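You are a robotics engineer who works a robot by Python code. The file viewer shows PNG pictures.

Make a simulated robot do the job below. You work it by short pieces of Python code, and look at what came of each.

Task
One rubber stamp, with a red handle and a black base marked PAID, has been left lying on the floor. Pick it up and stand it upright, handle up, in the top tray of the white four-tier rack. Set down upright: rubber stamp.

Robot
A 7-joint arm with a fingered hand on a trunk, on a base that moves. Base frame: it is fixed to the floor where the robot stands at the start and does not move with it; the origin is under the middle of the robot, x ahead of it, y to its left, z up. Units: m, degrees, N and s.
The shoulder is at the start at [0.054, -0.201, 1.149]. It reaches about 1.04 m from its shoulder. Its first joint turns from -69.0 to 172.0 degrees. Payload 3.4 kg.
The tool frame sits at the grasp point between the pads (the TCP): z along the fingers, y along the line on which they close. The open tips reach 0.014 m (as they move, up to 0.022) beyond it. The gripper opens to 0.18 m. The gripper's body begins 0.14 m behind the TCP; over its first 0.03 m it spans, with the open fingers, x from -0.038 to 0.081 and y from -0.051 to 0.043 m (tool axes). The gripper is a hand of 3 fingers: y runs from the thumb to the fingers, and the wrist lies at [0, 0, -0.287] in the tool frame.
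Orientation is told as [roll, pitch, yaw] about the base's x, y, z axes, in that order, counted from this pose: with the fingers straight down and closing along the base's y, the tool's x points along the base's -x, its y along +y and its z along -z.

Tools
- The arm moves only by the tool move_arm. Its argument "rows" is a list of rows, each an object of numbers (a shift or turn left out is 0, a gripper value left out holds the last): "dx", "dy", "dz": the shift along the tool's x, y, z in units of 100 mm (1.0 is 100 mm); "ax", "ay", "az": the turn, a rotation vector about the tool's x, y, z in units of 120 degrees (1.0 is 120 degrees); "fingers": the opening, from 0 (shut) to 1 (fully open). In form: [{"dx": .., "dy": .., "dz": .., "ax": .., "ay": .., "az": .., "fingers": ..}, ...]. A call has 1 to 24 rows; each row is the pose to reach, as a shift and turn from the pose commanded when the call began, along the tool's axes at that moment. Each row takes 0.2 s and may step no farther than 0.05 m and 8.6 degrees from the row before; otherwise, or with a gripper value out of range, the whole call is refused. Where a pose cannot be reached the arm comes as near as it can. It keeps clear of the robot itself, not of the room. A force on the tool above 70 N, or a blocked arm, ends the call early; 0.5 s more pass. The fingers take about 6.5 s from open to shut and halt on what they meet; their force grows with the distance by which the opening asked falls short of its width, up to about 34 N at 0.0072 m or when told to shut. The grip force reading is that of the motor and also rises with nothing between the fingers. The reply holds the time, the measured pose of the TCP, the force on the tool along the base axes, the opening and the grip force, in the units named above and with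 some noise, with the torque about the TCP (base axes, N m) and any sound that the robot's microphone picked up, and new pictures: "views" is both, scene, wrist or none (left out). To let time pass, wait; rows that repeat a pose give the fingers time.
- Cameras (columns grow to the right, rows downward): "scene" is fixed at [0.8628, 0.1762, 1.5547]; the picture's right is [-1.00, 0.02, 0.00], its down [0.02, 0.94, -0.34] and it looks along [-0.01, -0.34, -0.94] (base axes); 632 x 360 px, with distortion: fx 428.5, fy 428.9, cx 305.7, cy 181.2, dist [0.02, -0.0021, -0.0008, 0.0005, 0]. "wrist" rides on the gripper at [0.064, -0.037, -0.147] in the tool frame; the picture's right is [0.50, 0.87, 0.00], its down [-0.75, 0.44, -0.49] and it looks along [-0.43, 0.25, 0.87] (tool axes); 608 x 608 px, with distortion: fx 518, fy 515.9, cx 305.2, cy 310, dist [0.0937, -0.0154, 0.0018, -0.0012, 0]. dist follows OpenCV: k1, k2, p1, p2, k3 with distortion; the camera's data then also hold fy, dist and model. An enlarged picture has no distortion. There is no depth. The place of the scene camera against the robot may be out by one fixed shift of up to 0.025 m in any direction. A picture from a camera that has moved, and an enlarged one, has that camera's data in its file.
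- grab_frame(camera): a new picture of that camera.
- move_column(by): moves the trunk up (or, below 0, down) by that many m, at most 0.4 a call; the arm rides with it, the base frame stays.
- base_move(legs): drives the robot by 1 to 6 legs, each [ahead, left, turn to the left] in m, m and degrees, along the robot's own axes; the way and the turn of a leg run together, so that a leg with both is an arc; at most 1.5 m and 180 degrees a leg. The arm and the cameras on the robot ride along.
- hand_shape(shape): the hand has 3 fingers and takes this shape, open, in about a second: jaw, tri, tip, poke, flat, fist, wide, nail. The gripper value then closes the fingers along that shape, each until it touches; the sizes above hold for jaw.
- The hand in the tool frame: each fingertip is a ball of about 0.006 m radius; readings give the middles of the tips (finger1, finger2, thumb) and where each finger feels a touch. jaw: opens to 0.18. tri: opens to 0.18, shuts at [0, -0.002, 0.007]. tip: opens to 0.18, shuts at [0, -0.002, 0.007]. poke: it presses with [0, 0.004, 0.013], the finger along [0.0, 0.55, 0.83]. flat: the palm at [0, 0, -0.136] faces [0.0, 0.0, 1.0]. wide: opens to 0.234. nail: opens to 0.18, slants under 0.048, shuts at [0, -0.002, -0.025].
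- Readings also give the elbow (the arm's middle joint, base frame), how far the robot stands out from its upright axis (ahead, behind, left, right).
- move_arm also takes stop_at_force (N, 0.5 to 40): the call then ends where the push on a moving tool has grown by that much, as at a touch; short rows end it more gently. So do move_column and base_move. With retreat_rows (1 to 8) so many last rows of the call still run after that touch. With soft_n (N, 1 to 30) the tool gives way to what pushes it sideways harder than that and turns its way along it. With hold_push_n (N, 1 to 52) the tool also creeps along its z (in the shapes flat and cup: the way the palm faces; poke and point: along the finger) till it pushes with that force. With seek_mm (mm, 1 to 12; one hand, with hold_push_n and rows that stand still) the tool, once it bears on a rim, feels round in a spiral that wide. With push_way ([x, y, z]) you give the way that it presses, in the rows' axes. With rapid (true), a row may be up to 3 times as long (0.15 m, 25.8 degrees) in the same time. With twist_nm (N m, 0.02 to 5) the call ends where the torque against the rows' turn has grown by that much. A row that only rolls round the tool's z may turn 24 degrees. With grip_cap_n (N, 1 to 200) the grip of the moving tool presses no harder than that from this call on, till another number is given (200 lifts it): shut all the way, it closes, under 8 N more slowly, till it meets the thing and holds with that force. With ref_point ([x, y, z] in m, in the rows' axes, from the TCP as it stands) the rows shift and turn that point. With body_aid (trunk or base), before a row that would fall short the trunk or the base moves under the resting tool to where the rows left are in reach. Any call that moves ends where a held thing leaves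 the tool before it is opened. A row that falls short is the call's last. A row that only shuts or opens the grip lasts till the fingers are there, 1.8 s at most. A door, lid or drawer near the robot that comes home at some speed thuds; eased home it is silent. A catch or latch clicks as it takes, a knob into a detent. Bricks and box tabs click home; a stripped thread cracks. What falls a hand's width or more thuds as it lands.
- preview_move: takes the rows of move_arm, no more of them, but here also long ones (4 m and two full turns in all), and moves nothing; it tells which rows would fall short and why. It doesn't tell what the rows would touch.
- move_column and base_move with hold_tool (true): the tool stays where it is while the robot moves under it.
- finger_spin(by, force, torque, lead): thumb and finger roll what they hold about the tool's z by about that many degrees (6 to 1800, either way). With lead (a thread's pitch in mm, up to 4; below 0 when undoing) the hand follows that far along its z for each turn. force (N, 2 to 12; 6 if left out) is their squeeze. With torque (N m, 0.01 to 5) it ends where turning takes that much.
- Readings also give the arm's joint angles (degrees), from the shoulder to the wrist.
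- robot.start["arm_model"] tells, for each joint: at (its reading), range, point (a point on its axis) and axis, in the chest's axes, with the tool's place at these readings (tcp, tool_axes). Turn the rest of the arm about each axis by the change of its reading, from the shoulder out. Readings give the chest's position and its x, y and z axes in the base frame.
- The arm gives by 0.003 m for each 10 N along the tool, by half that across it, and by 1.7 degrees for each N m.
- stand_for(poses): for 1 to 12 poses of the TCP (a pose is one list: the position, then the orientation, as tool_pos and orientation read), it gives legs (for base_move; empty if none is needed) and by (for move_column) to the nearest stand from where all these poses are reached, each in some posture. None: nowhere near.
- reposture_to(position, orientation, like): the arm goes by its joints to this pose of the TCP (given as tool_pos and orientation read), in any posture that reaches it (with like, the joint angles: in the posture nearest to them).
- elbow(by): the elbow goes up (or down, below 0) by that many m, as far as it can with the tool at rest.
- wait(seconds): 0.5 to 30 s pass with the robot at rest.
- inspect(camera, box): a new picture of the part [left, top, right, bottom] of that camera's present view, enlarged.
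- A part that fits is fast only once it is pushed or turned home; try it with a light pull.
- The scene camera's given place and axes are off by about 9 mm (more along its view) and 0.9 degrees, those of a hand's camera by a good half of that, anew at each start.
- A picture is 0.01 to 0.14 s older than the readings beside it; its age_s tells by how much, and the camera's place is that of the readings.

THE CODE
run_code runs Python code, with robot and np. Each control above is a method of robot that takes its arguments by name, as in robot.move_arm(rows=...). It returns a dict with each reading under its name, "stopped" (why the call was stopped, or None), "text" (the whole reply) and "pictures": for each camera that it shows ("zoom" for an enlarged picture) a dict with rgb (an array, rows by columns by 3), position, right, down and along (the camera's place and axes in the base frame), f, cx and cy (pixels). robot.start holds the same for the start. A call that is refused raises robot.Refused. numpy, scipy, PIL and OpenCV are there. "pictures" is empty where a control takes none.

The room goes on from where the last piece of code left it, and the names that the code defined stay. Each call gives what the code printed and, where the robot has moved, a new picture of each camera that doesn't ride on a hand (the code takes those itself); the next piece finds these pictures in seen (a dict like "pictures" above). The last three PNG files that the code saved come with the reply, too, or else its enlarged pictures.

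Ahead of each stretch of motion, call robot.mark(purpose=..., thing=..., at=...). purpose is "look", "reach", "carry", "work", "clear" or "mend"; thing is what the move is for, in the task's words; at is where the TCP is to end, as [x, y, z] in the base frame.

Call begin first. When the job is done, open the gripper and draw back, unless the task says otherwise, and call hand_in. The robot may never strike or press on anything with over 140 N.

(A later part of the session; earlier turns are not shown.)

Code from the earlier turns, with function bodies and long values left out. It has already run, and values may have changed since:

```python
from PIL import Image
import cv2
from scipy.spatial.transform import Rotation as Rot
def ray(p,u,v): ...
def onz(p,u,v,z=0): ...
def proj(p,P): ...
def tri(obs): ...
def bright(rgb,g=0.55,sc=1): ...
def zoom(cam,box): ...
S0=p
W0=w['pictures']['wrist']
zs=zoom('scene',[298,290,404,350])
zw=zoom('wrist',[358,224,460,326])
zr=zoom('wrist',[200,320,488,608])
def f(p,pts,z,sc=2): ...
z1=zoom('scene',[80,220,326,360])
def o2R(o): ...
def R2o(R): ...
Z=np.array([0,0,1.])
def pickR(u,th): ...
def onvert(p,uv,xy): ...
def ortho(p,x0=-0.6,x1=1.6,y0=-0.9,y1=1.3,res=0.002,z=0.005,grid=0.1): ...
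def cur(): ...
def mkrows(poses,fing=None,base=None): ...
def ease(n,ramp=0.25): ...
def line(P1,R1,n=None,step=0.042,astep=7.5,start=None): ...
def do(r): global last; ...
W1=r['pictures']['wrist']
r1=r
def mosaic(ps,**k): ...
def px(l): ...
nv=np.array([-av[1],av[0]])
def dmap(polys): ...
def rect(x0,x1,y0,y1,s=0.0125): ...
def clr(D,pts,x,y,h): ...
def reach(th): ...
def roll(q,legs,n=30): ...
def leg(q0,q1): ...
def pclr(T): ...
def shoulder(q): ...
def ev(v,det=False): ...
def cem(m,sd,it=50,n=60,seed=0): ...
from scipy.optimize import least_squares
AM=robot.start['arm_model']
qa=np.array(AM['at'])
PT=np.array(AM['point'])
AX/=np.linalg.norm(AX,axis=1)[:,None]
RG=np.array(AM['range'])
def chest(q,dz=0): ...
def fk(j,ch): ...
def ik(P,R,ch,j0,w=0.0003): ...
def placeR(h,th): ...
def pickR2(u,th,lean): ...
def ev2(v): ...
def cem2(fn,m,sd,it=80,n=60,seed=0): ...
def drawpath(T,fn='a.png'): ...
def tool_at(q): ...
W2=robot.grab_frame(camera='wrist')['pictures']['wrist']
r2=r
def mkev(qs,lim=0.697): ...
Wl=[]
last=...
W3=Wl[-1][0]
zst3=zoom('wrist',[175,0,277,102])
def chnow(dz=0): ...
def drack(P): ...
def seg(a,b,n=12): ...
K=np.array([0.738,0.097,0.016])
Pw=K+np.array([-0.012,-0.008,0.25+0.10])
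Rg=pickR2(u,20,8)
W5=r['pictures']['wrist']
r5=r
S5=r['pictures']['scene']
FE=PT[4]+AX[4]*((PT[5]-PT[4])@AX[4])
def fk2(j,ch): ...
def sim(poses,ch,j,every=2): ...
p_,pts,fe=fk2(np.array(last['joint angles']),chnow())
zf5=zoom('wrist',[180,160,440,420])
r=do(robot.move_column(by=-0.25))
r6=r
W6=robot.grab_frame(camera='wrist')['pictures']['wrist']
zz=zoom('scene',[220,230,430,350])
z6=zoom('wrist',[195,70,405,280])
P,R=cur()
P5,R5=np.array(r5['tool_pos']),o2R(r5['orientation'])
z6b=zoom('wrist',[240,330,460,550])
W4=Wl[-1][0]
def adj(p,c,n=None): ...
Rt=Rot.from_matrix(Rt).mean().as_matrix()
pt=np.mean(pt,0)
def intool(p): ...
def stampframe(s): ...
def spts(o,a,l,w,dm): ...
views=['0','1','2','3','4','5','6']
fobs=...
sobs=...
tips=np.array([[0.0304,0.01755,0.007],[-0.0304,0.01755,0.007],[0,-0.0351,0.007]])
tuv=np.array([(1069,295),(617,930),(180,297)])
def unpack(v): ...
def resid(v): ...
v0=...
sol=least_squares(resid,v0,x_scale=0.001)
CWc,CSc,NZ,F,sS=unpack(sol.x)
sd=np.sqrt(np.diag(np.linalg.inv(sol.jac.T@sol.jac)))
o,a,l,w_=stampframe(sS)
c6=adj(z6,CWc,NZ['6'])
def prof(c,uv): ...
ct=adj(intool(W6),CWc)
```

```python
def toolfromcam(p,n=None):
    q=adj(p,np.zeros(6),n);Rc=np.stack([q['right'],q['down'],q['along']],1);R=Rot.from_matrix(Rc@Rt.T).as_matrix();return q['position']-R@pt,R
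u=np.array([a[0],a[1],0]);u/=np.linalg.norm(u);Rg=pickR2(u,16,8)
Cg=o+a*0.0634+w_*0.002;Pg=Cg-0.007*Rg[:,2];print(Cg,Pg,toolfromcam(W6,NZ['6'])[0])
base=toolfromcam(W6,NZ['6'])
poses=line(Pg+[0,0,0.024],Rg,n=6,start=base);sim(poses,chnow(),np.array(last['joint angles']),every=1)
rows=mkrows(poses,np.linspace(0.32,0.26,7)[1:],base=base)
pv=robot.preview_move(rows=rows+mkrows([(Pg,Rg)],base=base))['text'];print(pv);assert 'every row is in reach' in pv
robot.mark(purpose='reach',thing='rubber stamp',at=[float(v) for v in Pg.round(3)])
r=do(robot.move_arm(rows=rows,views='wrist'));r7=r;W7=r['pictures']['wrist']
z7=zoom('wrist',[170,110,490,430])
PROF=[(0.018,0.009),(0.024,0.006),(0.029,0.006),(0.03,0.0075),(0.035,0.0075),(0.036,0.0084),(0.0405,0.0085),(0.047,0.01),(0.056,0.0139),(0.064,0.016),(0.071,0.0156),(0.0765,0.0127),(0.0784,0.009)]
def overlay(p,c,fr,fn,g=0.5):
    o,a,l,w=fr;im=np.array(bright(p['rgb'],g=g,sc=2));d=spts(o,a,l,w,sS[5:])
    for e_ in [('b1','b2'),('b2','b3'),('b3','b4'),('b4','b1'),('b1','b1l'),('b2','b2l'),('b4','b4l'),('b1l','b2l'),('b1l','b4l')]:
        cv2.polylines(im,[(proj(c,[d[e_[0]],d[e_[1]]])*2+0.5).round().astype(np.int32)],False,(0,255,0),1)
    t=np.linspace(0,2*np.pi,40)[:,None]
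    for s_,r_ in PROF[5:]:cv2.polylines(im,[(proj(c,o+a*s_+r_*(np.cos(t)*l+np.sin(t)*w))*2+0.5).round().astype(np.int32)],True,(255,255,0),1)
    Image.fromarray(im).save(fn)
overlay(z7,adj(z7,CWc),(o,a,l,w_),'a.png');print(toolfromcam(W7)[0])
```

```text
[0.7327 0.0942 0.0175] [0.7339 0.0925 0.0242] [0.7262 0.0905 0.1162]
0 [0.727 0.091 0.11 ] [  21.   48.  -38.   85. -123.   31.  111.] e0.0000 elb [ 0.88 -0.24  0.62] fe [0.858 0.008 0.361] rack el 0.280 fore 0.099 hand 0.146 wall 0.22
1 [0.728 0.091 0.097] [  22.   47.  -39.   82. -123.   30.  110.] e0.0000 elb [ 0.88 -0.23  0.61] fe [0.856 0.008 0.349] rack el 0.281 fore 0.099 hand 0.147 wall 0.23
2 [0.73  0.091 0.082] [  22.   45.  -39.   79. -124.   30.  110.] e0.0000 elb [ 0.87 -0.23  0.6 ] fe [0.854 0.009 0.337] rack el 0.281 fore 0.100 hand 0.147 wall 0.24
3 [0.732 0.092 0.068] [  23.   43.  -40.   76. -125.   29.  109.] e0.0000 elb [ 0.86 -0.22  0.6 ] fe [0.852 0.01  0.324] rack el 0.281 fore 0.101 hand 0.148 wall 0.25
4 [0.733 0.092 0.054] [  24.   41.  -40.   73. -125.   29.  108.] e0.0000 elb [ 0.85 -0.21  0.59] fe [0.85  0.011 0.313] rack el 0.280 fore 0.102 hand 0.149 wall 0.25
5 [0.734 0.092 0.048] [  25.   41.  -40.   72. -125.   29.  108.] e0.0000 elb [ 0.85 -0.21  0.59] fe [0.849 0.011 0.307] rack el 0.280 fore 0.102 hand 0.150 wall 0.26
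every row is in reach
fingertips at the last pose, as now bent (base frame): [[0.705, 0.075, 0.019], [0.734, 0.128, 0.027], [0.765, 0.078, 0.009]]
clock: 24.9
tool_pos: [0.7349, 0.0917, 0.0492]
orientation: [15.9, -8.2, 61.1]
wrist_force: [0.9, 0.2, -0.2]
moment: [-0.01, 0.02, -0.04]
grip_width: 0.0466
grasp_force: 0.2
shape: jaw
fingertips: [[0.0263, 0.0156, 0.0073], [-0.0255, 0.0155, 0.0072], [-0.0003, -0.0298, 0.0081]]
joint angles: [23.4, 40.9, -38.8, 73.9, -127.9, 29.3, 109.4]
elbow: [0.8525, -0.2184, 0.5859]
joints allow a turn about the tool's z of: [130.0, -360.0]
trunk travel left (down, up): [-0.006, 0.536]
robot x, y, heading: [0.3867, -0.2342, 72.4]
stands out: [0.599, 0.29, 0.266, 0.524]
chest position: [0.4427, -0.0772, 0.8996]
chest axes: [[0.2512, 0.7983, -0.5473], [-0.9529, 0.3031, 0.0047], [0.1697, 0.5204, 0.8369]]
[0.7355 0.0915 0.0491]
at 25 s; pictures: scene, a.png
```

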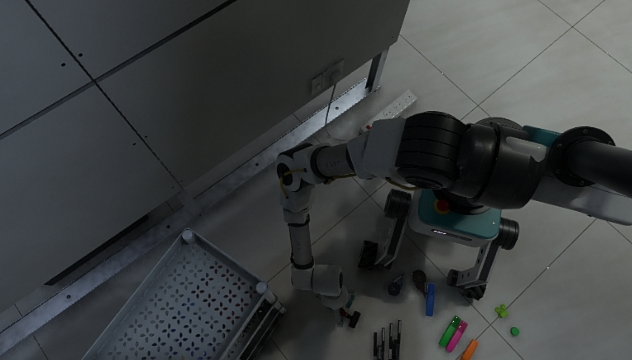

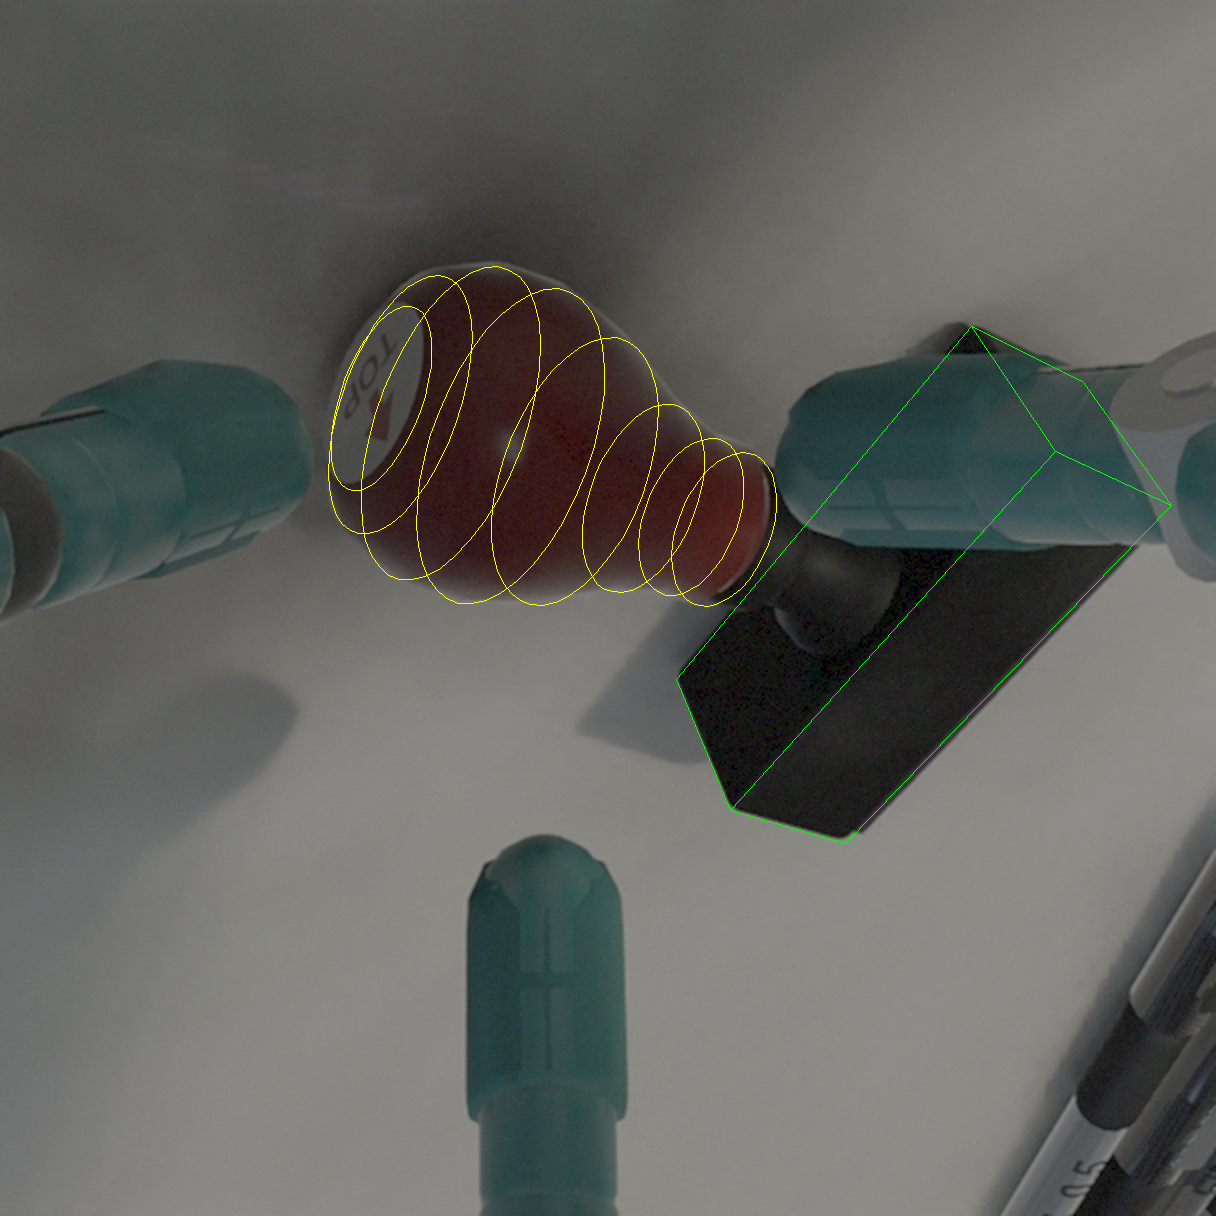

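```python
base=toolfromcam(W7);Pg2=Pg+[0.0004,-0.0003,0]
rows=mkrows(line(Pg2,Rg,n=3,start=base),0.26,base=base)
robot.mark(purpose='reach',thing='rubber stamp',at=[float(v) for v in Pg.round(3)])
r=do(robot.move_arm(rows=rows,stop_at_force=5,views='wrist'));r8=r;W8=r['pictures']['wrist']
z8=zoom('wrist',[190,130,510,450]);overlay(z8,adj(z8,CWc),(o,a,l,w_),'a.png')
if not r['stopped'] and np.linalg.norm(np.array(r['tool_pos'])-Pg2)<0.003:
    r=do(robot.move_arm(rows=[dict(fingers=0.0)],grip_cap_n=12,views='wrist'));r9=r;W9=r['pictures']['wrist']
    z9=zoom('wrist',[190,130,510,450]);overlay(z9,adj(z9,CWc),(o,a,l,w_),'b.png')
```

```text
clock: 26.4
tool_pos: [0.735, 0.0923, 0.0236]
orientation: [15.9, -8.1, 61.1]
wrist_force: [-0.2, 0.4, -0.6]
moment: [0.01, -0.03, -0.01]
grip_width: 0.0466
grasp_force: 0.1
shape: jaw
fingertips: [[0.0263, 0.0156, 0.0073], [-0.0255, 0.0155, 0.0072], [-0.0003, -0.0298, 0.0081]]
joint angles: [25.4, 37.9, -40.4, 66.8, -123.6, 26.3, 103.4]
elbow: [0.838, -0.2063, 0.573]
joints allow a turn about the tool's z of: [130.0, -360.0]
trunk travel left (down, up): [-0.006, 0.536]
robot x, y, heading: [0.3867, -0.2342, 72.4]
stands out: [0.599, 0.29, 0.266, 0.507]
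chest position: [0.4426, -0.0771, 0.8996]
chest axes: [[0.2513, 0.7983, -0.5474], [-0.9529, 0.3032, 0.0046], [0.1697, 0.5205, 0.8369]]
clock: 28.0
tool_pos: [0.7346, 0.0923, 0.0235]
orientation: [15.9, -8.2, 61.1]
wrist_force: [0.8, 0.0, -0.2]
mean force: [0.23, -0.04, 0.1]
moment: [0.01, 0.0, 0.01]
grip_width: 0.0267
grasp_force: 11.8
shape: jaw
fingertips: [[0.0179, 0.0109, 0.0071], [-0.0167, 0.0106, 0.0077], [0.0003, -0.016, 0.0064]]
touch: [[0.0128, 0.0093, 0.0073], [-0.0141, 0.0084, 0.007], [0.0, -0.013, 0.0083]]
joint angles: [25.4, 37.9, -40.4, 66.8, -123.7, 26.3, 103.4]
elbow: [0.838, -0.2063, 0.573]
joints allow a turn about the tool's z of: [130.0, -360.0]
trunk travel left (down, up): [-0.006, 0.536]
robot x, y, heading: [0.3867, -0.2342, 72.4]
stands out: [0.599, 0.29, 0.266, 0.507]
chest position: [0.4426, -0.0771, 0.8996]
chest axes: [[0.2513, 0.7983, -0.5474], [-0.9529, 0.3032, 0.0046], [0.1696, 0.5205, 0.8369]]
at 28 s; pictures: scene, a.png, b.png
```

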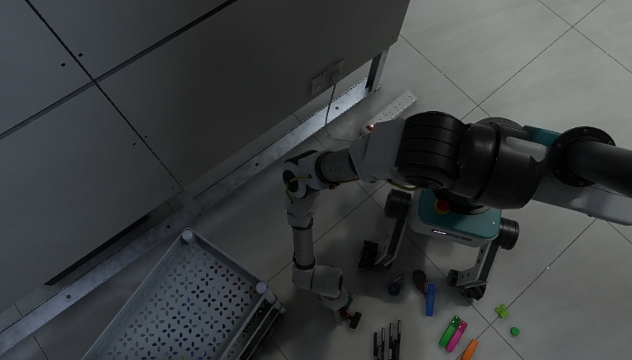

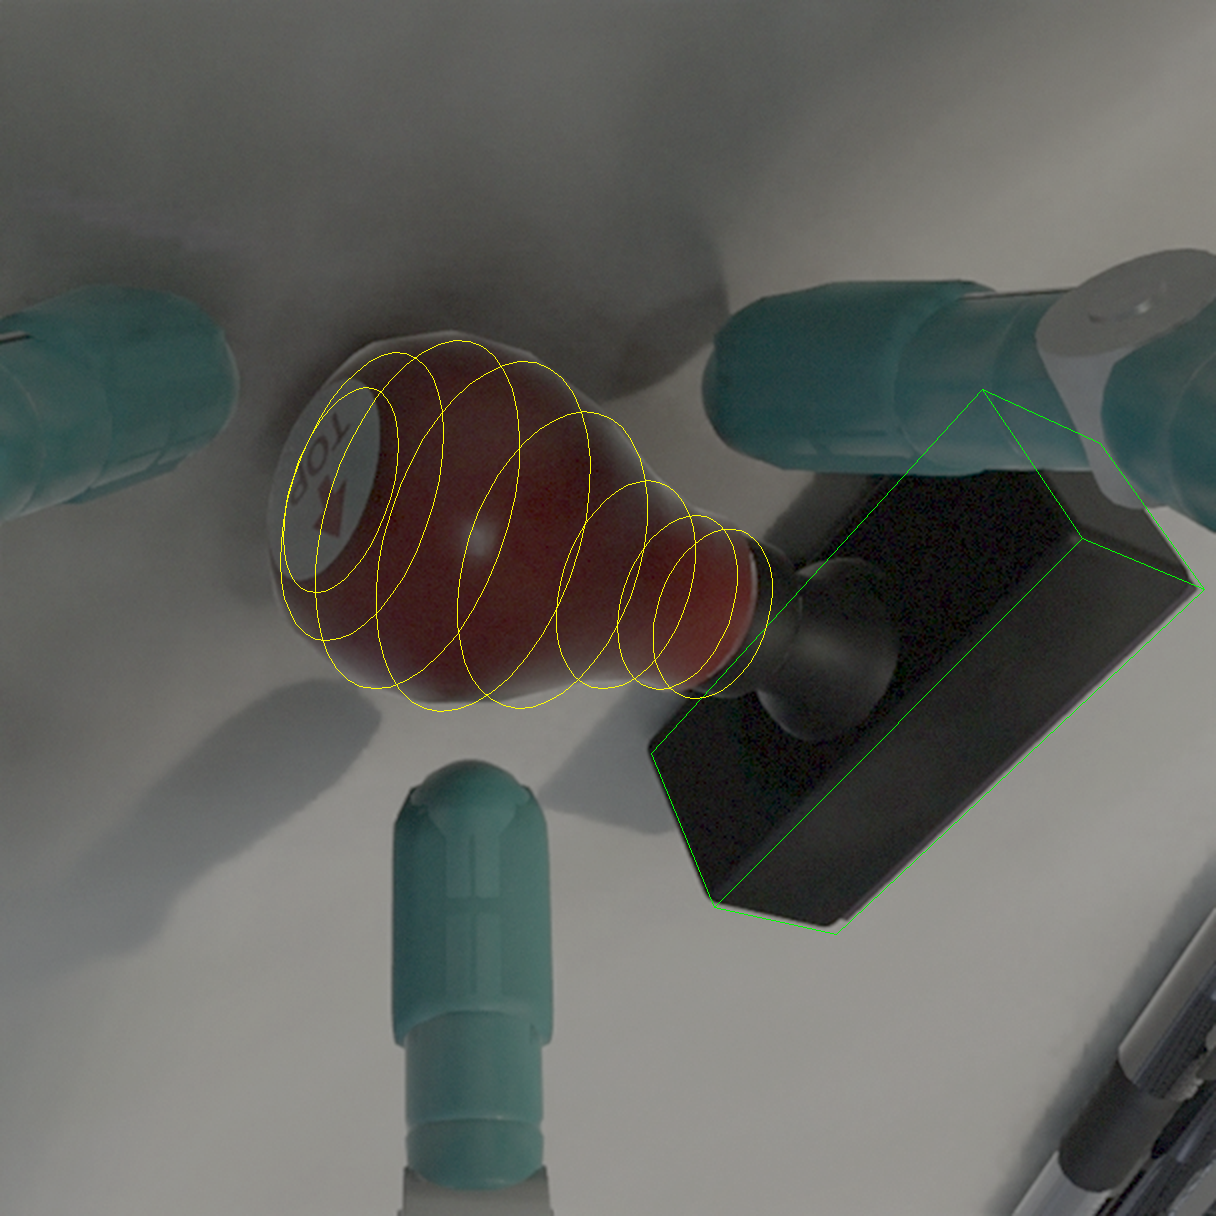

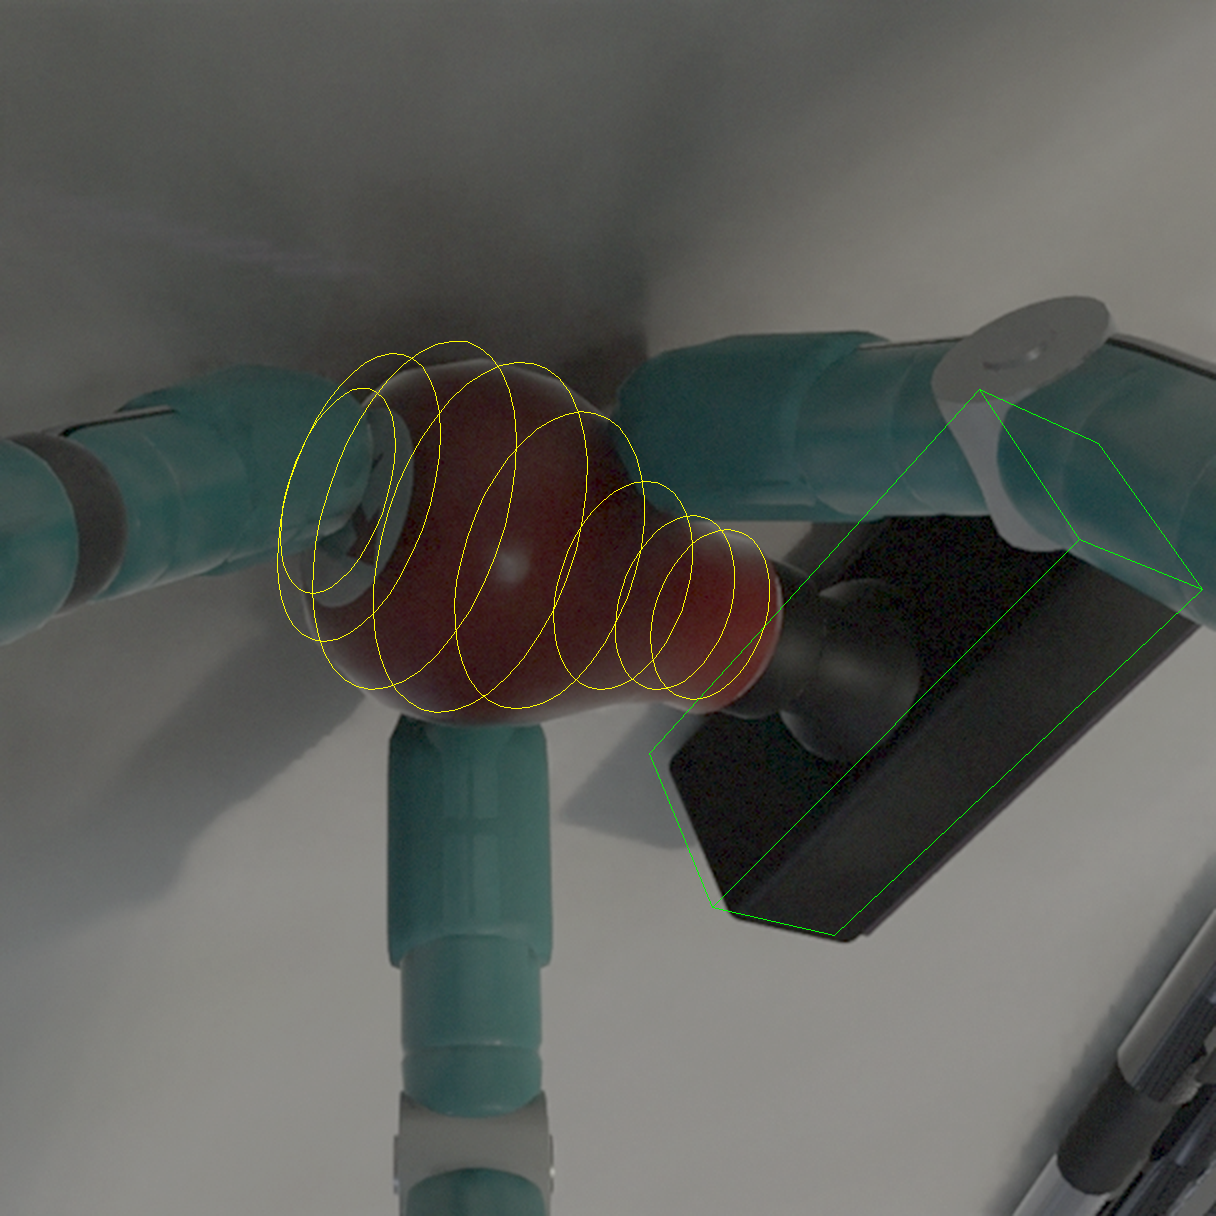

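```python
c1=adj(z1,CSc);cr=adj(zr,CWc,NZ['0'])
f1=onz(cr,620/2,92/2);f2=onz(cr,350/2,192/2);print('feet',f1,f2)
for v in [(622,120),(660,372),(664,424),(722,812),(728,892)]:print(v,onvert(cr,(v[0]/2,v[1]/2),f1[:2]))
for zt in (0.76,0.785,0.81):print(zt,onz(c1,688/2.5,93/2.5,zt),onz(c1,1160/2.5,430/2.5,zt),onz(c1,10/2.5,890/2.5,zt),onz(c1,655/2.5,70/2.5,zt))
print('bottom post',onz(c1,1292/2.5,580/2.5,0.028))
ch5=(np.array(r5['chest position']),np.array(r5['chest axes']).T);j5=np.array(r5['joint angles'])
def bez(pts,s):
    pts=[np.array(p_,float) for p_ in pts]
    while len(pts)>1:pts=[a_+(b_-a_)*s for a_,b_ in zip(pts[:-1],pts[1:])]
    return pts[0]
def carry(P0,R0_,P1,R1,c1_,c2_,n=24,rs=(0,0.9)):
    t=np.linspace(0,1,400);B=np.array([bez([P0,c1_,c2_,P1],s) for s in t]);sl=np.concatenate([[0],np.cumsum(np.linalg.norm(np.diff(B,axis=0),axis=1))]);sl/=sl[-1]
    rv=Rot.from_matrix(R0_.T@R1).as_rotvec()
    return [(bez([P0,c1_,c2_,P1],np.interp(s,sl,t)),R0_@Rot.from_rotvec(rv*np.clip((s-rs[0])/(rs[1]-rs[0]),0,1)).as_matrix()) for s in ease(n,0.2)]
for dz in (0,0.14):
  for h in (54,35,20):
    print('dz',dz,'h',h)
    ps=carry(np.array([0.72,0.088,0.366+dz]),Rg,np.array([1.055,0.11,0.87]),placeR(h,20),[0.74,0.08,0.75],[0.82,0.02,0.98])
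    sim(ps,(ch5[0]+[0,0,dz],ch5[1]),j5,every=4)
```

```text
feet [0.9213 0.0839 0.    ] [ 1.0593 -0.0161  0.    ]
(622, 120) [0.922  0.083  0.0288]
(660, 372) [0.9215 0.0837 0.246 ]
(664, 424) [0.9225 0.0825 0.2825]
(722, 812) [0.9218 0.0833 0.4994]
(728, 892) [0.9231 0.0817 0.5342]
0.76 [ 1.0674 -0.0124  0.76  ] [0.9309 0.0863 0.76  ] [1.2307 0.1952 0.76  ] [ 1.0773 -0.0194  0.76  ]
0.785 [ 1.0607 -0.0065  0.785 ] [0.9286 0.0891 0.785 ] [1.2187 0.1944 0.785 ] [ 1.0703 -0.0133  0.785 ]
0.81 [ 1.0539 -0.0006  0.81  ] [0.9263 0.0918 0.81  ] [1.2067 0.1937 0.81  ] [ 1.0633 -0.0072  0.81  ]
bottom post [0.9291 0.0861 0.028 ]
dz 0 h 54
0 [0.72  0.088 0.375] [  40.   49.  -88.   76. -118.   26.  135.] e0.0000 elb [ 0.9  -0.18  0.92] fe [0.829 0.038 0.644] rack el 0.261 fore 0.102 hand 0.168 wall 0.25
4 [0.728 0.084 0.477] [  43.   57.  -83.  103. -145.   50.  151.] e0.0000 elb [ 0.93 -0.2   0.96] fe [0.766 0.051 0.767] rack el 0.282 fore 0.144 hand 0.193 wall 0.22
8 [0.748 0.075 0.625] [  51.   63.  -83.  130. -156.   79.  147.] e0.0000 elb [ 0.95 -0.21  1.01] fe [0.697 0.023 0.91 ] rack el 0.306 fore 0.237 hand 0.173 wall 0.20
12 [0.79  0.064 0.768] [ 116.   39. -146.  144. -146.   87.  172.] e0.0152 elb [ 0.9  -0.03  1.23] fe [0.63  0.005 1.001] rack el 0.448 fore 0.353 hand 0.131 wall 0.37
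16 [0.882 0.064 0.882] [ 152.  147. -135.  144. -139.   66.   34.] e0.0472 elb [ 0.77 -0.46  0.88] fe [ 0.854 -0.159  1.046] rack el 0.539 fore 0.347 hand 0.083 wall 0.11
20 [1.014 0.095 0.886] [ 150.  142. -137.  133. -151.   45.   27.] e0.0000 elb [ 0.79 -0.47  0.9 ] fe [ 0.909 -0.15   1.012] rack el 0.534 fore 0.296 hand 0.096 wall 0.09
23 [1.055 0.11  0.87 ] [ 153.  139. -139.  124. -149.   41.   24.] e0.0000 elb [ 0.81 -0.45  0.9 ] fe [ 0.951 -0.136  0.994] rack el 0.512 fore 0.259 hand 0.080 wall 0.09
dz 0 h 35
0 [0.72  0.088 0.375] [  40.   49.  -88.   76. -118.   26.  136.] e0.0000 elb [ 0.9  -0.18  0.92] fe [0.829 0.039 0.645] rack el 0.260 fore 0.102 hand 0.168 wall 0.25
4 [0.728 0.084 0.477] [  44.   56.  -84.  102. -142.   52.  153.] e0.0000 elb [ 0.93 -0.19  0.96] fe [0.764 0.062 0.769] rack el 0.276 fore 0.140 hand 0.193 wall 0.23
8 [0.748 0.075 0.625] [  54.   59.  -84.  127. -150.   85.  152.] e0.0000 elb [ 0.95 -0.18  1.  ] fe [0.688 0.051 0.912] rack el 0.288 fore 0.227 hand 0.173 wall 0.23
12 [0.79  0.064 0.768] [  66.   61.  -84.  144. -151.  111.  140.] e0.0000 elb [ 0.96 -0.16  1.04] fe [0.651 0.017 1.024] rack el 0.309 fore 0.292 hand 0.133 wall 0.23
16 [0.882 0.064 0.882] [ 130.   45. -147.  144. -137.  100.  153.] e0.0204 elb [ 0.92 -0.08  1.28] fe [0.659 0.028 1.063] rack el 0.511 fore 0.382 hand 0.096 wall 0.32
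20 [1.014 0.095 0.886] [ 138.   86. -147.  138. -164.   87.  101.] e0.0253 elb [ 0.98 -0.31  1.16] fe [ 0.807 -0.006  1.075] rack el 0.474 fore 0.320 hand 0.102 wall 0.11
23 [1.055 0.11  0.87 ] [ -44.  147.   -3.  130. -164.   79.  163.] e0.0069 elb [ 0.88 -0.05  1.33] fe [0.799 0.022 0.989] rack el 0.556 fore 0.241 hand 0.081 wall 0.37
dz 0 h 20
0 [0.72  0.088 0.375] [  40.   49.  -88.   76. -118.   26.  136.] e0.0000 elb [ 0.9  -0.18  0.92] fe [0.829 0.039 0.645] rack el 0.260 fore 0.102 hand 0.168 wall 0.26
4 [0.728 0.084 0.477] [  45.   55.  -85.  101. -140.   54.  154.] e0.0000 elb [ 0.93 -0.19  0.96] fe [0.764 0.069 0.769] rack el 0.273 fore 0.136 hand 0.193 wall 0.23
8 [0.748 0.075 0.625] [  57.   57.  -85.  124. -145.   89.  155.] e0.0000 elb [ 0.94 -0.16  1.  ] fe [0.685 0.074 0.913] rack el 0.278 fore 0.217 hand 0.173 wall 0.25
12 [0.79  0.064 0.768] [  74.   55.  -90.  137. -141.  115.  150.] e0.0000 elb [ 0.95 -0.12  1.05] fe [0.639 0.06  1.022] rack el 0.301 fore 0.281 hand 0.133 wall 0.28
16 [0.882 0.064 0.882] [ 113.   56. -123.  142. -137.  115.  144.] e0.0000 elb [ 0.96 -0.12  1.2 ] fe [0.661 0.044 1.076] rack el 0.431 fore 0.370 hand 0.102 wall 0.27
20 [1.014 0.095 0.886] [ 123.   67. -141.  133. -161.  103.  125.] e0.0000 elb [ 0.97 -0.19  1.2 ] fe [0.765 0.045 1.036] rack el 0.453 fore 0.294 hand 0.096 wall 0.20
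23 [1.055 0.11  0.87 ] [ 123.   68. -144.  127. -163.   96.  124.] e0.0000 elb [ 0.98 -0.2   1.2 ] fe [0.807 0.059 1.02 ] rack el 0.453 fore 0.258 hand 0.080 wall 0.19
dz 0.14 h 54
0 [0.721 0.088 0.513] [  39.   49.  -88.   76. -118.   26.  135.] e0.0000 elb [ 0.9  -0.18  1.06] fe [0.83  0.038 0.783] rack el 0.350 fore 0.102 hand 0.168 wall 0.26
4 [0.731 0.083 0.597] [  42.   56.  -84.  100. -146.   48.  151.] e0.0000 elb [ 0.92 -0.2   1.09] fe [0.769 0.05  0.888] rack el 0.377 fore 0.184 hand 0.190 wall 0.22
8 [0.758 0.072 0.717] [  47.   62.  -85.  124. -161.   74.  148.] e0.0000 elb [ 0.95 -0.21  1.13] fe [0.706 0.02  1.003] rack el 0.408 fore 0.304 hand 0.163 wall 0.20
12 [0.812 0.062 0.828] [ 102.   47. -147.  139. -164.   87.  169.] e0.0010 elb [ 0.94 -0.06  1.29] fe [ 0.659 -0.02   1.067] rack el 0.510 fore 0.391 hand 0.118 wall 0.33
16 [0.912 0.068 0.895] [ 143.  147. -147.  138. -158.   50.   44.] e0.0294 elb [ 0.75 -0.5   1.04] fe [ 0.845 -0.16   1.093] rack el 0.626 fore 0.388 hand 0.119 wall 0.09
20 [1.021 0.098 0.884] [ 149.  147. -147.  117. -149.   27.   15.] e0.0207 elb [ 0.76 -0.47  1.02] fe [ 0.938 -0.164  1.022] rack el 0.592 fore 0.299 hand 0.105 wall 0.11
23 [1.055 0.11  0.87 ] [ 155.  147. -147.  110. -141.   28.    5.] e0.0262 elb [ 0.77 -0.45  1.01] fe [ 0.972 -0.156  1.006] rack el 0.564 fore 0.271 hand 0.095 wall 0.12
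dz 0.14 h 35
0 [0.721 0.088 0.513] [  40.   49.  -88.   76. -118.   26.  135.] e0.0000 elb [ 0.9  -0.18  1.06] fe [0.829 0.039 0.783] rack el 0.350 fore 0.102 hand 0.168 wall 0.26
4 [0.731 0.083 0.597] [  43.   55.  -84.   99. -143.   50.  152.] e0.0000 elb [ 0.92 -0.19  1.09] fe [0.767 0.06  0.889] rack el 0.372 fore 0.185 hand 0.190 wall 0.23
8 [0.758 0.072 0.717] [  50.   58.  -86.  121. -154.   80.  152.] e0.0000 elb [ 0.94 -0.18  1.12] fe [0.697 0.048 1.005] rack el 0.393 fore 0.301 hand 0.163 wall 0.23
12 [0.812 0.062 0.828] [  58.   63.  -89.  136. -162.  100.  141.] e0.0000 elb [ 0.96 -0.19  1.16] fe [0.672 0.015 1.083] rack el 0.421 fore 0.370 hand 0.117 wall 0.21
16 [0.912 0.068 0.895] [ 107.   53. -147.  137. -164.   99.  152.] e0.0012 elb [ 0.95 -0.1   1.31] fe [ 0.695 -0.001  1.082] rack el 0.533 fore 0.379 hand 0.107 wall 0.28
20 [1.021 0.098 0.884] [ 106.   53. -147.  120. -164.   93.  139.] e0.0433 elb [ 0.95 -0.1   1.3 ] fe [0.768 0.061 1.042] rack el 0.528 fore 0.296 hand 0.096 wall 0.29
23 [1.055 0.11  0.87 ] [ 106.   55. -147.  114. -164.   86.  136.] e0.0463 elb [ 0.96 -0.11  1.3 ] fe [0.807 0.077 1.035] rack el 0.528 fore 0.270 hand 0.082 wall 0.28
dz 0.14 h 20
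0 [0.721 0.088 0.513] [  40.   49.  -88.   76. -118.   26.  135.] e0.0000 elb [ 0.9  -0.18  1.06] fe [0.829 0.039 0.783] rack el 0.350 fore 0.102 hand 0.168 wall 0.26
4 [0.731 0.083 0.597] [  44.   54.  -85.   98. -141.   51.  153.] e0.0000 elb [ 0.92 -0.18  1.09] fe [0.767 0.068 0.889] rack el 0.370 fore 0.184 hand 0.190 wall 0.24
8 [0.758 0.072 0.717] [  54.   56.  -87.  118. -149.   83.  155.] e0.0000 elb [ 0.94 -0.16  1.12] fe [0.695 0.071 1.005] rack el 0.385 fore 0.297 hand 0.163 wall 0.25
12 [0.812 0.062 0.828] [  63.   57.  -90.  130. -153.  106.  147.] e0.0000 elb [ 0.95 -0.15  1.16] fe [0.663 0.056 1.082] rack el 0.406 fore 0.359 hand 0.117 wall 0.25
16 [0.912 0.068 0.895] [  75.   63. -102.  132. -164.  111.  134.] e0.0000 elb [ 0.96 -0.17  1.21] fe [0.698 0.041 1.096] rack el 0.453 fore 0.374 hand 0.107 wall 0.22
20 [1.021 0.098 0.884] [ 102.   50. -147.  117. -164.   99.  148.] e0.0000 elb [ 0.94 -0.08  1.29] fe [0.76  0.062 1.015] rack el 0.510 fore 0.278 hand 0.094 wall 0.31
23 [1.055 0.11  0.87 ] [ 102.   50. -147.  111. -164.   93.  147.] e0.0031 elb [ 0.95 -0.08  1.28] fe [0.793 0.079 1.003] rack el 0.508 fore 0.249 hand 0.080 wall 0.31
at 28 s; pictures: none, as the robot has not moved
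```

```python
def swiv(pts):
    s_,e_,w=pts[1],pts[3],pts[5];n=(w-s_)/np.linalg.norm(w-s_);d=-Z+n*n[2];d/=np.linalg.norm(d);rr=np.cross(d,n);v=e_-s_;return np.degrees(np.arctan2(v@rr,v@d))
def iks(P,R,ch,j0,sw):
    def f_(j):
        p,r_,pts=fk(j,ch);return np.concatenate([(p-P)*10,cv2.Rodrigues(r_@R.T)[0].ravel()*2,[((swiv(pts)-sw+180)%360-180)*0.02]])
    s=least_squares(f_,j0,max_nfev=40,method='lm');return (s.x+180)%360-180,np.linalg.norm(s.fun)
def marg(j): return np.minimum(j-RG[:,0],RG[:,1]-j).min()
print('now',swiv(fk(np.array(last['joint angles']),chnow())[2]),swiv(fk(j5,ch5)[2]))
for dz in (0,0.14,0.27):
  for h in (70,54,35,10,-15):
    j=np.array([-27,31,38,125,-150,39,16.]);ch=(ch5[0]+[0,0,dz],ch5[1])
    for sw in (0,20,40,60,80,100,120,140):
        for _ in range(3):
            j,e=iks(np.array([1.055,0.11,0.83]),placeR(h,20),ch,j,sw)
            if e<1e-3:break
        p_,pts,fe=fk2(j,ch);wl=pts[3][:2]@nv+0.945
        if e<1e-3 and marg(j)>3 and wl>0.12:print(dz,h,sw,j.round(),'marg %.0f wall %.2f'%(marg(j),wl),pts[3].round(2),'fore %.2f'%drack(seg(pts[4],fe)).min())
```

```text
now 84.81862016165911 110.32643658652323
0 70 0 [   9.    3.   63.  109. -122.   73.  -57.] marg 26 wall 0.37 [ 0.65 -0.23  0.77] fore 0.19
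0 70 20 [  -4.   14.   52.  108. -114.   59.  -48.] marg 36 wall 0.27 [ 0.69 -0.32  0.78] fore 0.19
0 70 40 [ -16.   26.   44.  107. -107.   43.  -39.] marg 37 wall 0.18 [ 0.74 -0.4   0.83] fore 0.19
0 54 0 [   5.   -3.   57.  119. -137.   59.  -41.] marg 20 wall 0.39 [ 0.61 -0.24  0.76] fore 0.21
0 54 20 [  -7.   10.   47.  119. -137.   49.  -23.] marg 25 wall 0.28 [ 0.66 -0.33  0.78] fore 0.21
0 54 40 [ -17.   24.   41.  119. -142.   41.   -3.] marg 22 wall 0.18 [ 0.73 -0.41  0.82] fore 0.22
0 10 0 [  7.  -1.  23. 128. 140.  69.  31.] marg 16 wall 0.40 [ 0.61 -0.21  0.76] fore 0.22
0 10 20 [  4.  16.  14. 128. 144.  82.  45.] marg 16 wall 0.31 [ 0.71 -0.26  0.78] fore 0.22
0 10 40 [  5.  33.   4. 127. 151.  93.  59.] marg 13 wall 0.23 [ 0.8  -0.29  0.83] fore 0.22
0 10 60 [ 10.  49. -10. 125. 160. 102.  75.] marg 4 wall 0.18 [ 0.88 -0.29  0.9 ] fore 0.22
0 10 120 [ 105.   62. -129.  117. -159.  103.  129.] marg 5 wall 0.24 [ 0.97 -0.15  1.16] fore 0.22
0 -15 0 [ 21.   2.  11. 113. 113.  91.  50.] marg 24 wall 0.45 [ 0.65 -0.13  0.78] fore 0.20
0 -15 20 [ 21.  17.   0. 112. 124. 105.  57.] marg 10 wall 0.37 [ 0.74 -0.16  0.8 ] fore 0.18
0.14 70 0 [   6.   -1.   61.   90. -113.   61.  -79.] marg 22 wall 0.38 [ 0.62 -0.24  0.9 ] fore 0.19
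0.14 70 20 [  -5.    8.   46.   90. -101.   46.  -73.] marg 31 wall 0.29 [ 0.65 -0.32  0.91] fore 0.19
0.14 70 40 [-15.  20.  33.  90. -88.  30. -71.] marg 43 wall 0.21 [ 0.7  -0.39  0.95] fore 0.19
0.14 70 60 [-23.  33.  18.  91. -62.  13. -82.] marg 43 wall 0.14 [ 0.77 -0.43  1.  ] fore 0.19
0.14 54 0 [   1.   -7.   54.   99. -122.   40.  -64.] marg 16 wall 0.40 [ 0.57 -0.25  0.9 ] fore 0.21
0.14 54 20 [  -9.    5.   41.   99. -122.   28.  -48.] marg 28 wall 0.30 [ 0.62 -0.34  0.91] fore 0.21
0.14 54 40 [ -17.   18.   31.  100. -132.   19.  -23.] marg 32 wall 0.21 [ 0.69 -0.4   0.95] fore 0.21
0.14 54 140 [  83.   79. -132.  115.  146.   62.  133.] marg 15 wall 0.13 [ 0.98 -0.27  1.24] fore 0.24
0.14 35 60 [-16.  38.   8. 116. 156.  52.  71.] marg 8 wall 0.14 [ 0.8 -0.4  1. ] fore 0.24
0.14 10 0 [  2.  -2.  22. 112. 131.  55.  50.] marg 21 wall 0.39 [ 0.59 -0.25  0.9 ] fore 0.22
0.14 10 20 [ -1.  13.   9. 112. 135.  68.  62.] marg 29 wall 0.30 [ 0.68 -0.29  0.91] fore 0.23
0.14 10 40 [  1.  29.  -3. 111. 141.  80.  74.] marg 23 wall 0.24 [ 0.77 -0.3   0.95] fore 0.23
0.14 10 60 [  7.  43. -19. 110. 150.  90.  87.] marg 14 wall 0.20 [ 0.85 -0.29  1.  ] fore 0.23
0.14 10 140 [  92.   45. -140.   99. -156.   95.  150.] marg 7 wall 0.34 [ 0.93 -0.05  1.24] fore 0.22
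0.14 -15 0 [ 17.   1.  12.  97. 112.  83.  69.] marg 24 wall 0.44 [ 0.64 -0.15  0.92] fore 0.23
0.14 -15 20 [ 17.  14.  -1.  95. 124.  95.  76.] marg 20 wall 0.37 [ 0.71 -0.18  0.93] fore 0.22
0.14 -15 40 [ 21.  27. -16.  94. 138. 106.  85.] marg 9 wall 0.32 [ 0.79 -0.19  0.96] fore 0.21
0.14 -15 120 [  80.   42. -115.   79. -146.  105.  141.] marg 10 wall 0.36 [ 0.91 -0.04  1.19] fore 0.24
0.14 -15 140 [  92.   33. -140.   76. -127.   95.  151.] marg 7 wall 0.42 [0.88 0.01 1.23] fore 0.24
0.27 70 0 [   7.    1.   59.   66.  -99.   52. -104.] marg 24 wall 0.37 [ 0.63 -0.23  1.03] fore 0.20
0.27 70 20 [  -2.    9.   40.   66.  -79.   39. -104.] marg 32 wall 0.31 [ 0.66 -0.3   1.04] fore 0.20
0.27 70 40 [  -9.   19.   20.   68.  -51.   25. -114.] marg 42 wall 0.24 [ 0.7  -0.35  1.06] fore 0.20
0.27 70 60 [ -14.   30.    2.   78.    0.   12. -149.] marg 23 wall 0.18 [ 0.75 -0.39  1.1 ] fore 0.21
0.27 70 80 [-17.  42.  -3.  89.  75.   8. 148.] marg 24 wall 0.13 [ 0.81 -0.4   1.14] fore 0.24
0.27 70 140 [ 27.  69. -83.  89. 110.  47. 152.] marg 20 wall 0.14 [ 0.95 -0.29  1.27] fore 0.24
0.27 54 0 [   2.   -5.   48.   74.  -91.   28. -100.] marg 18 wall 0.39 [ 0.58 -0.25  1.03] fore 0.21
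0.27 54 20 [  -6.    5.   28.   75.  -64.   13. -109.] marg 28 wall 0.31 [ 0.63 -0.31  1.04] fore 0.21
0.27 54 60 [ -15.   29.   14.   80. -152.   -3.    6.] marg 12 wall 0.18 [ 0.75 -0.39  1.1 ] fore 0.22
0.27 54 80 [-14.  42. -10.  74. -97. -22. -30.] marg 52 wall 0.14 [ 0.82 -0.39  1.14] fore 0.21
0.27 54 100 [ -6.  54. -34.  74. -80. -36. -29.] marg 60 wall 0.13 [ 0.88 -0.36  1.18] fore 0.21
0.27 54 120 [ 13.  63. -68.  75. -67. -49. -24.] marg 66 wall 0.14 [ 0.92 -0.31  1.22] fore 0.21
0.27 54 140 [  43.   64. -113.   76.  -54.  -61.  -16.] marg 34 wall 0.17 [ 0.94 -0.25  1.26] fore 0.21
0.27 35 20 [ -7.   7.  17.  77. -88. -17. -74.] marg 30 wall 0.31 [ 0.63 -0.32  1.04] fore 0.20
0.27 35 40 [ -9.  20.   0.  77. -76. -30. -69.] marg 43 wall 0.24 [ 0.7  -0.35  1.06] fore 0.20
0.27 35 60 [ -8.  34. -17.  78. -65. -43. -61.] marg 57 wall 0.19 [ 0.78 -0.36  1.1 ] fore 0.20
0.27 35 80 [ -1.  46. -38.  79. -55. -54. -52.] marg 61 wall 0.17 [ 0.84 -0.34  1.14] fore 0.21
0.27 35 100 [ 14.  56. -67.  80. -44. -65. -41.] marg 50 wall 0.17 [ 0.89 -0.29  1.18] fore 0.21
0.27 35 120 [  38.   59. -103.   82.  -32.  -73.  -29.] marg 42 wall 0.20 [ 0.93 -0.23  1.22] fore 0.21
0.27 35 140 [  61.   54. -138.   84.  -20.  -79.  -16.] marg 9 wall 0.25 [ 0.93 -0.16  1.26] fore 0.22
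0.27 10 0 [  4.  -1.  20.  91. 116.  46.  72.] marg 22 wall 0.39 [ 0.6  -0.24  1.03] fore 0.23
0.27 10 20 [  2.  11.   5.  91. 123.  58.  81.] marg 34 wall 0.33 [ 0.67 -0.27  1.04] fore 0.23
0.27 10 40 [  4.  24.  -9.  89. 132.  70.  90.] marg 32 wall 0.27 [ 0.74 -0.28  1.06] fore 0.23
0.27 10 60 [ 10.  35. -27.  88. 142.  79. 100.] marg 22 wall 0.25 [ 0.81 -0.26  1.1 ] fore 0.23
0.27 10 80 [ 22.  44. -48.  86. 154.  86. 112.] marg 10 wall 0.24 [ 0.86 -0.23  1.14] fore 0.23
0.27 -15 0 [ 20.   1.  11.  72. 108.  75.  90.] marg 24 wall 0.45 [ 0.65 -0.13  1.05] fore 0.24
0.27 -15 20 [ 20.  11.  -3.  71. 121.  85.  94.] marg 30 wall 0.40 [ 0.7  -0.15  1.06] fore 0.24
0.27 -15 40 [ 24.  20. -19.  69. 135.  93. 101.] marg 22 wall 0.36 [ 0.75 -0.15  1.08] fore 0.24
0.27 -15 60 [ 30.  28. -37.  66. 151.  98. 110.] marg 13 wall 0.35 [ 0.8  -0.14  1.11] fore 0.24
0.27 -15 120 [  62.   31. -106.   54. -154.   94.  140.] marg 10 wall 0.41 [ 0.85 -0.03  1.22] fore 0.24
0.27 -15 140 [  71.   25. -130.   51. -134.   87.  148.] marg 17 wall 0.45 [0.83 0.01 1.24] fore 0.24
at 28 s; pictures: none, as the robot has not moved
```

```python
Pplace=np.array([1.052,0.122,0.825])
robot.mark(purpose='carry',thing='rubber stamp',at=[float(v) for v in Pplace])
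P,R=cur();rows=mkrows(line(np.array([0.716,0.086,0.115]),Rg,n=6))
r=do(robot.move_arm(rows=rows,views='wrist'));r10=r;W10=r['pictures']['wrist']
z10=zoom('wrist',[230,130,550,450]);bright(z10['rgb'],g=0.45,sc=2).save('a.png')
def sm(x): x=np.clip(x,0,1);return 0.5*x+0.5*x*x*(3-2*x)
def carry2(P0,o0,P1,o1,c1_,c2_,n=24,ry=(0,0.6),rr=(0.1,0.9)):
    t=np.linspace(0,1,400);B=np.array([bez([P0,c1_,c2_,P1],s) for s in t]);sl=np.concatenate([[0],np.cumsum(np.linalg.norm(np.diff(B,axis=0),axis=1))]);sl/=sl[-1]
    o0=np.array(o0,float);o1=np.array(o1,float);out=[]
    for s in ease(n,0.15):
        a_=sm((s-rr[0])/(rr[1]-rr[0]));b_=sm((s-ry[0])/(ry[1]-ry[0]))
        out.append((bez([P0,c1_,c2_,P1],np.interp(s,sl,t)),o2R(o0+(o1-o0)*[a_,b_,b_])))
    return out
def simq(ps,ch,j):
    J=[];W=[];Rk=[];E=[];SW=[]
    for P,R in ps:
        j,e=ik(P,R,ch,j);p_,pts,fe=fk2(j,ch);J.append(j);W.append(pts[3][:2]@nv+0.945);Rk.append(drack(seg(pts[4],fe)).min());E.append(e);SW.append(swiv(pts))
    J=np.array(J);return 'marg %.0f wall %.2f fore %.2f e %.3f step %.0f'%(min(marg(j) for j in J),min(W),min(Rk),max(E),abs(np.diff(J,axis=0)).max())+' sw '+str(np.round(SW[::4]+SW[-1:]))+' j '+str(J[-1].round())
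print(R2o(placeR(54,20)))
for dz in (0,0.1):
  ch=(ch5[0]+[0,0,dz],ch5[1]);Ps=np.array([0.716,0.086,0.365+dz])
  for sw in (110,40,20):
    js,_=iks(Ps,Rg,ch,j5 if sw>60 else np.array([0,20,0,75,-150,40,70.]),sw);print(dz,sw,js.round(),fk(js,ch)[2][3])
    for h in (54,65):
      for ry,rr in (((0,0.5),(0.2,0.95)),((0,0.9),(0,0.9))):
        print('  ',h,ry,simq(carry2(Ps,R2o(Rg),Pplace+[0,0,0.05],[-70,0,90+h],[0.76,0.12,0.78],[0.85,0.08,0.99],ry=ry,rr=rr),ch,js))
```

```text
clock: 29.8
tool_pos: [0.716, 0.0848, 0.1152]
orientation: [16.3, -7.9, 61.5]
wrist_force: [-0.8, -0.1, -1.1]
moment: [-0.02, -0.03, 0.03]
grip_width: 0.0267
grasp_force: 12.3
shape: jaw
fingertips: [[0.0179, 0.0109, 0.0071], [-0.0167, 0.0106, 0.0077], [0.0003, -0.016, 0.0064]]
touch: [[0.0138, 0.0092, 0.0078], [-0.0137, 0.0094, 0.007], [0.0009, -0.0125, 0.008]]
joint angles: [18.4, 46.7, -35.1, 91.3, -136.4, 37.1, 122.5]
elbow: [0.8738, -0.2462, 0.6138]
joints allow a turn about the tool's z of: [110.0, -360.0]
trunk travel left (down, up): [-0.006, 0.536]
robot x, y, heading: [0.3867, -0.2342, 72.4]
stands out: [0.599, 0.29, 0.266, 0.556]
chest position: [0.4427, -0.0771, 0.8993]
chest axes: [[0.2511, 0.7979, -0.5479], [-0.9529, 0.3032, 0.0047], [0.1699, 0.5209, 0.8365]]
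[-70.   0. 144.]
0 110 [  42.   48.  -94.   73. -114.   22.  135.] [ 0.8953 -0.1687  0.9174]
   54 (0, 0.5) marg 0 wall 0.06 fore 0.04 e 0.014 step 54 sw [110. 106.  99.  98.  98.  54.  56.] j [ 157.  141. -141.  124. -149.   44.   21.]
   54 (0, 0.9) marg 0 wall 0.12 fore 0.10 e 0.035 step 75 sw [109. 102.  96.  98. 130.  52.  53.] j [ 158.  142. -141.  124. -148.   44.   19.]
   65 (0, 0.5) marg 0 wall 0.02 fore 0.04 e 0.001 step 41 sw [110. 106.  99.  99.  89.  88.  91.] j [ 126.  117. -129.  119. -149.   21.   44.]
   65 (0, 0.9) marg 0 wall 0.08 fore 0.10 e 0.033 step 103 sw [109. 102.  97.  99.  45.  60.  63.] j [ 151.  136. -138.  116. -123.   31.   -1.]
0 40 [  -2.   22.   -7.   77. -140.   56.   93.] [ 0.7239 -0.3082  0.7901]
   54 (0, 0.5) marg 0 wall 0.06 fore 0.05 e 0.014 step 111 sw [ 41.  49.  56.  68. 101.  54.  57.] j [ 157.  140. -141.  125. -150.   43.   23.]
   54 (0, 0.9) marg 0 wall 0.11 fore 0.12 e 0.035 step 75 sw [ 40.  42.  46.  70. 130.  52.  55.] j [ 158.  141. -141.  124. -149.   44.   20.]
   65 (0, 0.5) marg 0 wall 0.05 fore 0.04 e 0.000 step 19 sw [41. 50. 57. 73. 70. 71. 77.] j [ -40.   53.   44.  117. -131.   24.   17.]
   65 (0, 0.9) marg 0 wall 0.08 fore 0.11 e 0.033 step 103 sw [40. 42. 47. 62. 45. 60. 65.] j [ 150.  135. -138.  116. -124.   30.    1.]
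0 20 [  -4.    9.   10.   78. -150.   64.   80.] [ 0.6495 -0.2993  0.77  ]
   54 (0, 0.5) marg 0 wall 0.06 fore 0.05 e 0.014 step 115 sw [ 21.  32.  44.  56. 101.  54.  56.] j [ 157.  140. -141.  125. -149.   43.   22.]
   54 (0, 0.9) marg 0 wall 0.12 fore 0.13 e 0.035 step 75 sw [ 21.  23.  39.  70. 130.  52.  53.] j [ 158.  142. -140.  124. -148.   44.   19.]
   65 (0, 0.5) marg 0 wall 0.07 fore 0.05 e 0.000 step 10 sw [22. 33. 45. 59. 61. 63. 67.] j [ -32.   47.   42.  116. -125.   29.    4.]
   65 (0, 0.9) marg 0 wall 0.08 fore 0.13 e 0.033 step 103 sw [20. 23. 38. 62. 45. 60. 64.] j [ 150.  136. -138.  116. -124.   31.   -0.]
0.1 110 [  42.   48.  -94.   73. -114.   22.  135.] [ 0.8953 -0.1687  1.0174]
   54 (0, 0.5) marg 0 wall 0.04 fore 0.06 e 0.011 step 55 sw [110. 106. 101. 102. 108.  56.  55.] j [ 157.  147. -147.  114. -148.   31.   12.]
   54 (0, 0.9) marg 0 wall 0.11 fore 0.10 e 0.032 step 87 sw [109. 103.  98. 100. 131.  56.  55.] j [ 157.  147. -147.  114. -148.   31.   12.]
   65 (0, 0.5) marg 0 wall 0.03 fore 0.06 e 0.009 step 33 sw [110. 106. 101. 103. 111.  87.  94.] j [ 136.  119. -147.  113. -164.   15.   53.]
   65 (0, 0.9) marg 0 wall 0.04 fore 0.10 e 0.027 step 43 sw [109. 103.  99. 102. 102.  81.  94.] j [ 136.  119. -147.  113. -164.   15.   53.]
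0.1 40 [  -2.   22.   -7.   77. -140.   56.   93.] [ 0.7239 -0.3082  0.8901]
   54 (0, 0.5) marg 0 wall 0.04 fore 0.07 e 0.011 step 141 sw [ 41.  49.  57.  71. 106.  56.  55.] j [ 157.  147. -147.  114. -148.   31.   12.]
   54 (0, 0.9) marg 0 wall 0.11 fore 0.12 e 0.032 step 87 sw [ 40.  42.  46.  72. 131.  56.  55.] j [ 157.  147. -147.  114. -148.   31.   12.]
   65 (0, 0.5) marg 0 wall 0.03 fore 0.07 e 0.009 step 90 sw [ 41.  49.  58.  76. 119.  87.  94.] j [ 136.  119. -147.  113. -164.   15.   53.]
   65 (0, 0.9) marg 0 wall 0.04 fore 0.12 e 0.027 step 55 sw [ 40.  42.  47.  75. 102.  81.  94.] j [ 136.  119. -147.  113. -164.   15.   53.]
0.1 20 [  -4.    9.   10.   78. -150.   64.   80.] [ 0.6495 -0.2993  0.87  ]
   54 (0, 0.5) marg 0 wall 0.07 fore 0.08 e 0.000 step 9 sw [21. 31. 43. 57. 69. 60. 63.] j [ -26.   39.   29.  117. -163.   30.   32.]
   54 (0, 0.9) marg 0 wall 0.11 fore 0.13 e 0.032 step 87 sw [ 20.  22.  42.  72. 131.  56.  55.] j [ 157.  147. -147.  114. -148.   31.   12.]
   65 (0, 0.5) marg 7 wall 0.06 fore 0.08 e 0.000 step 10 sw [21. 32. 46. 62. 70. 78. 83.] j [ -36.   53.   29.  109. -148.   14.   28.]
   65 (0, 0.9) marg 0 wall 0.04 fore 0.13 e 0.027 step 55 sw [ 20.  23.  41.  75. 102.  81.  94.] j [ 136.  119. -147.  113. -164.   15.   53.]
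at 30 s; pictures: scene, a.png
```

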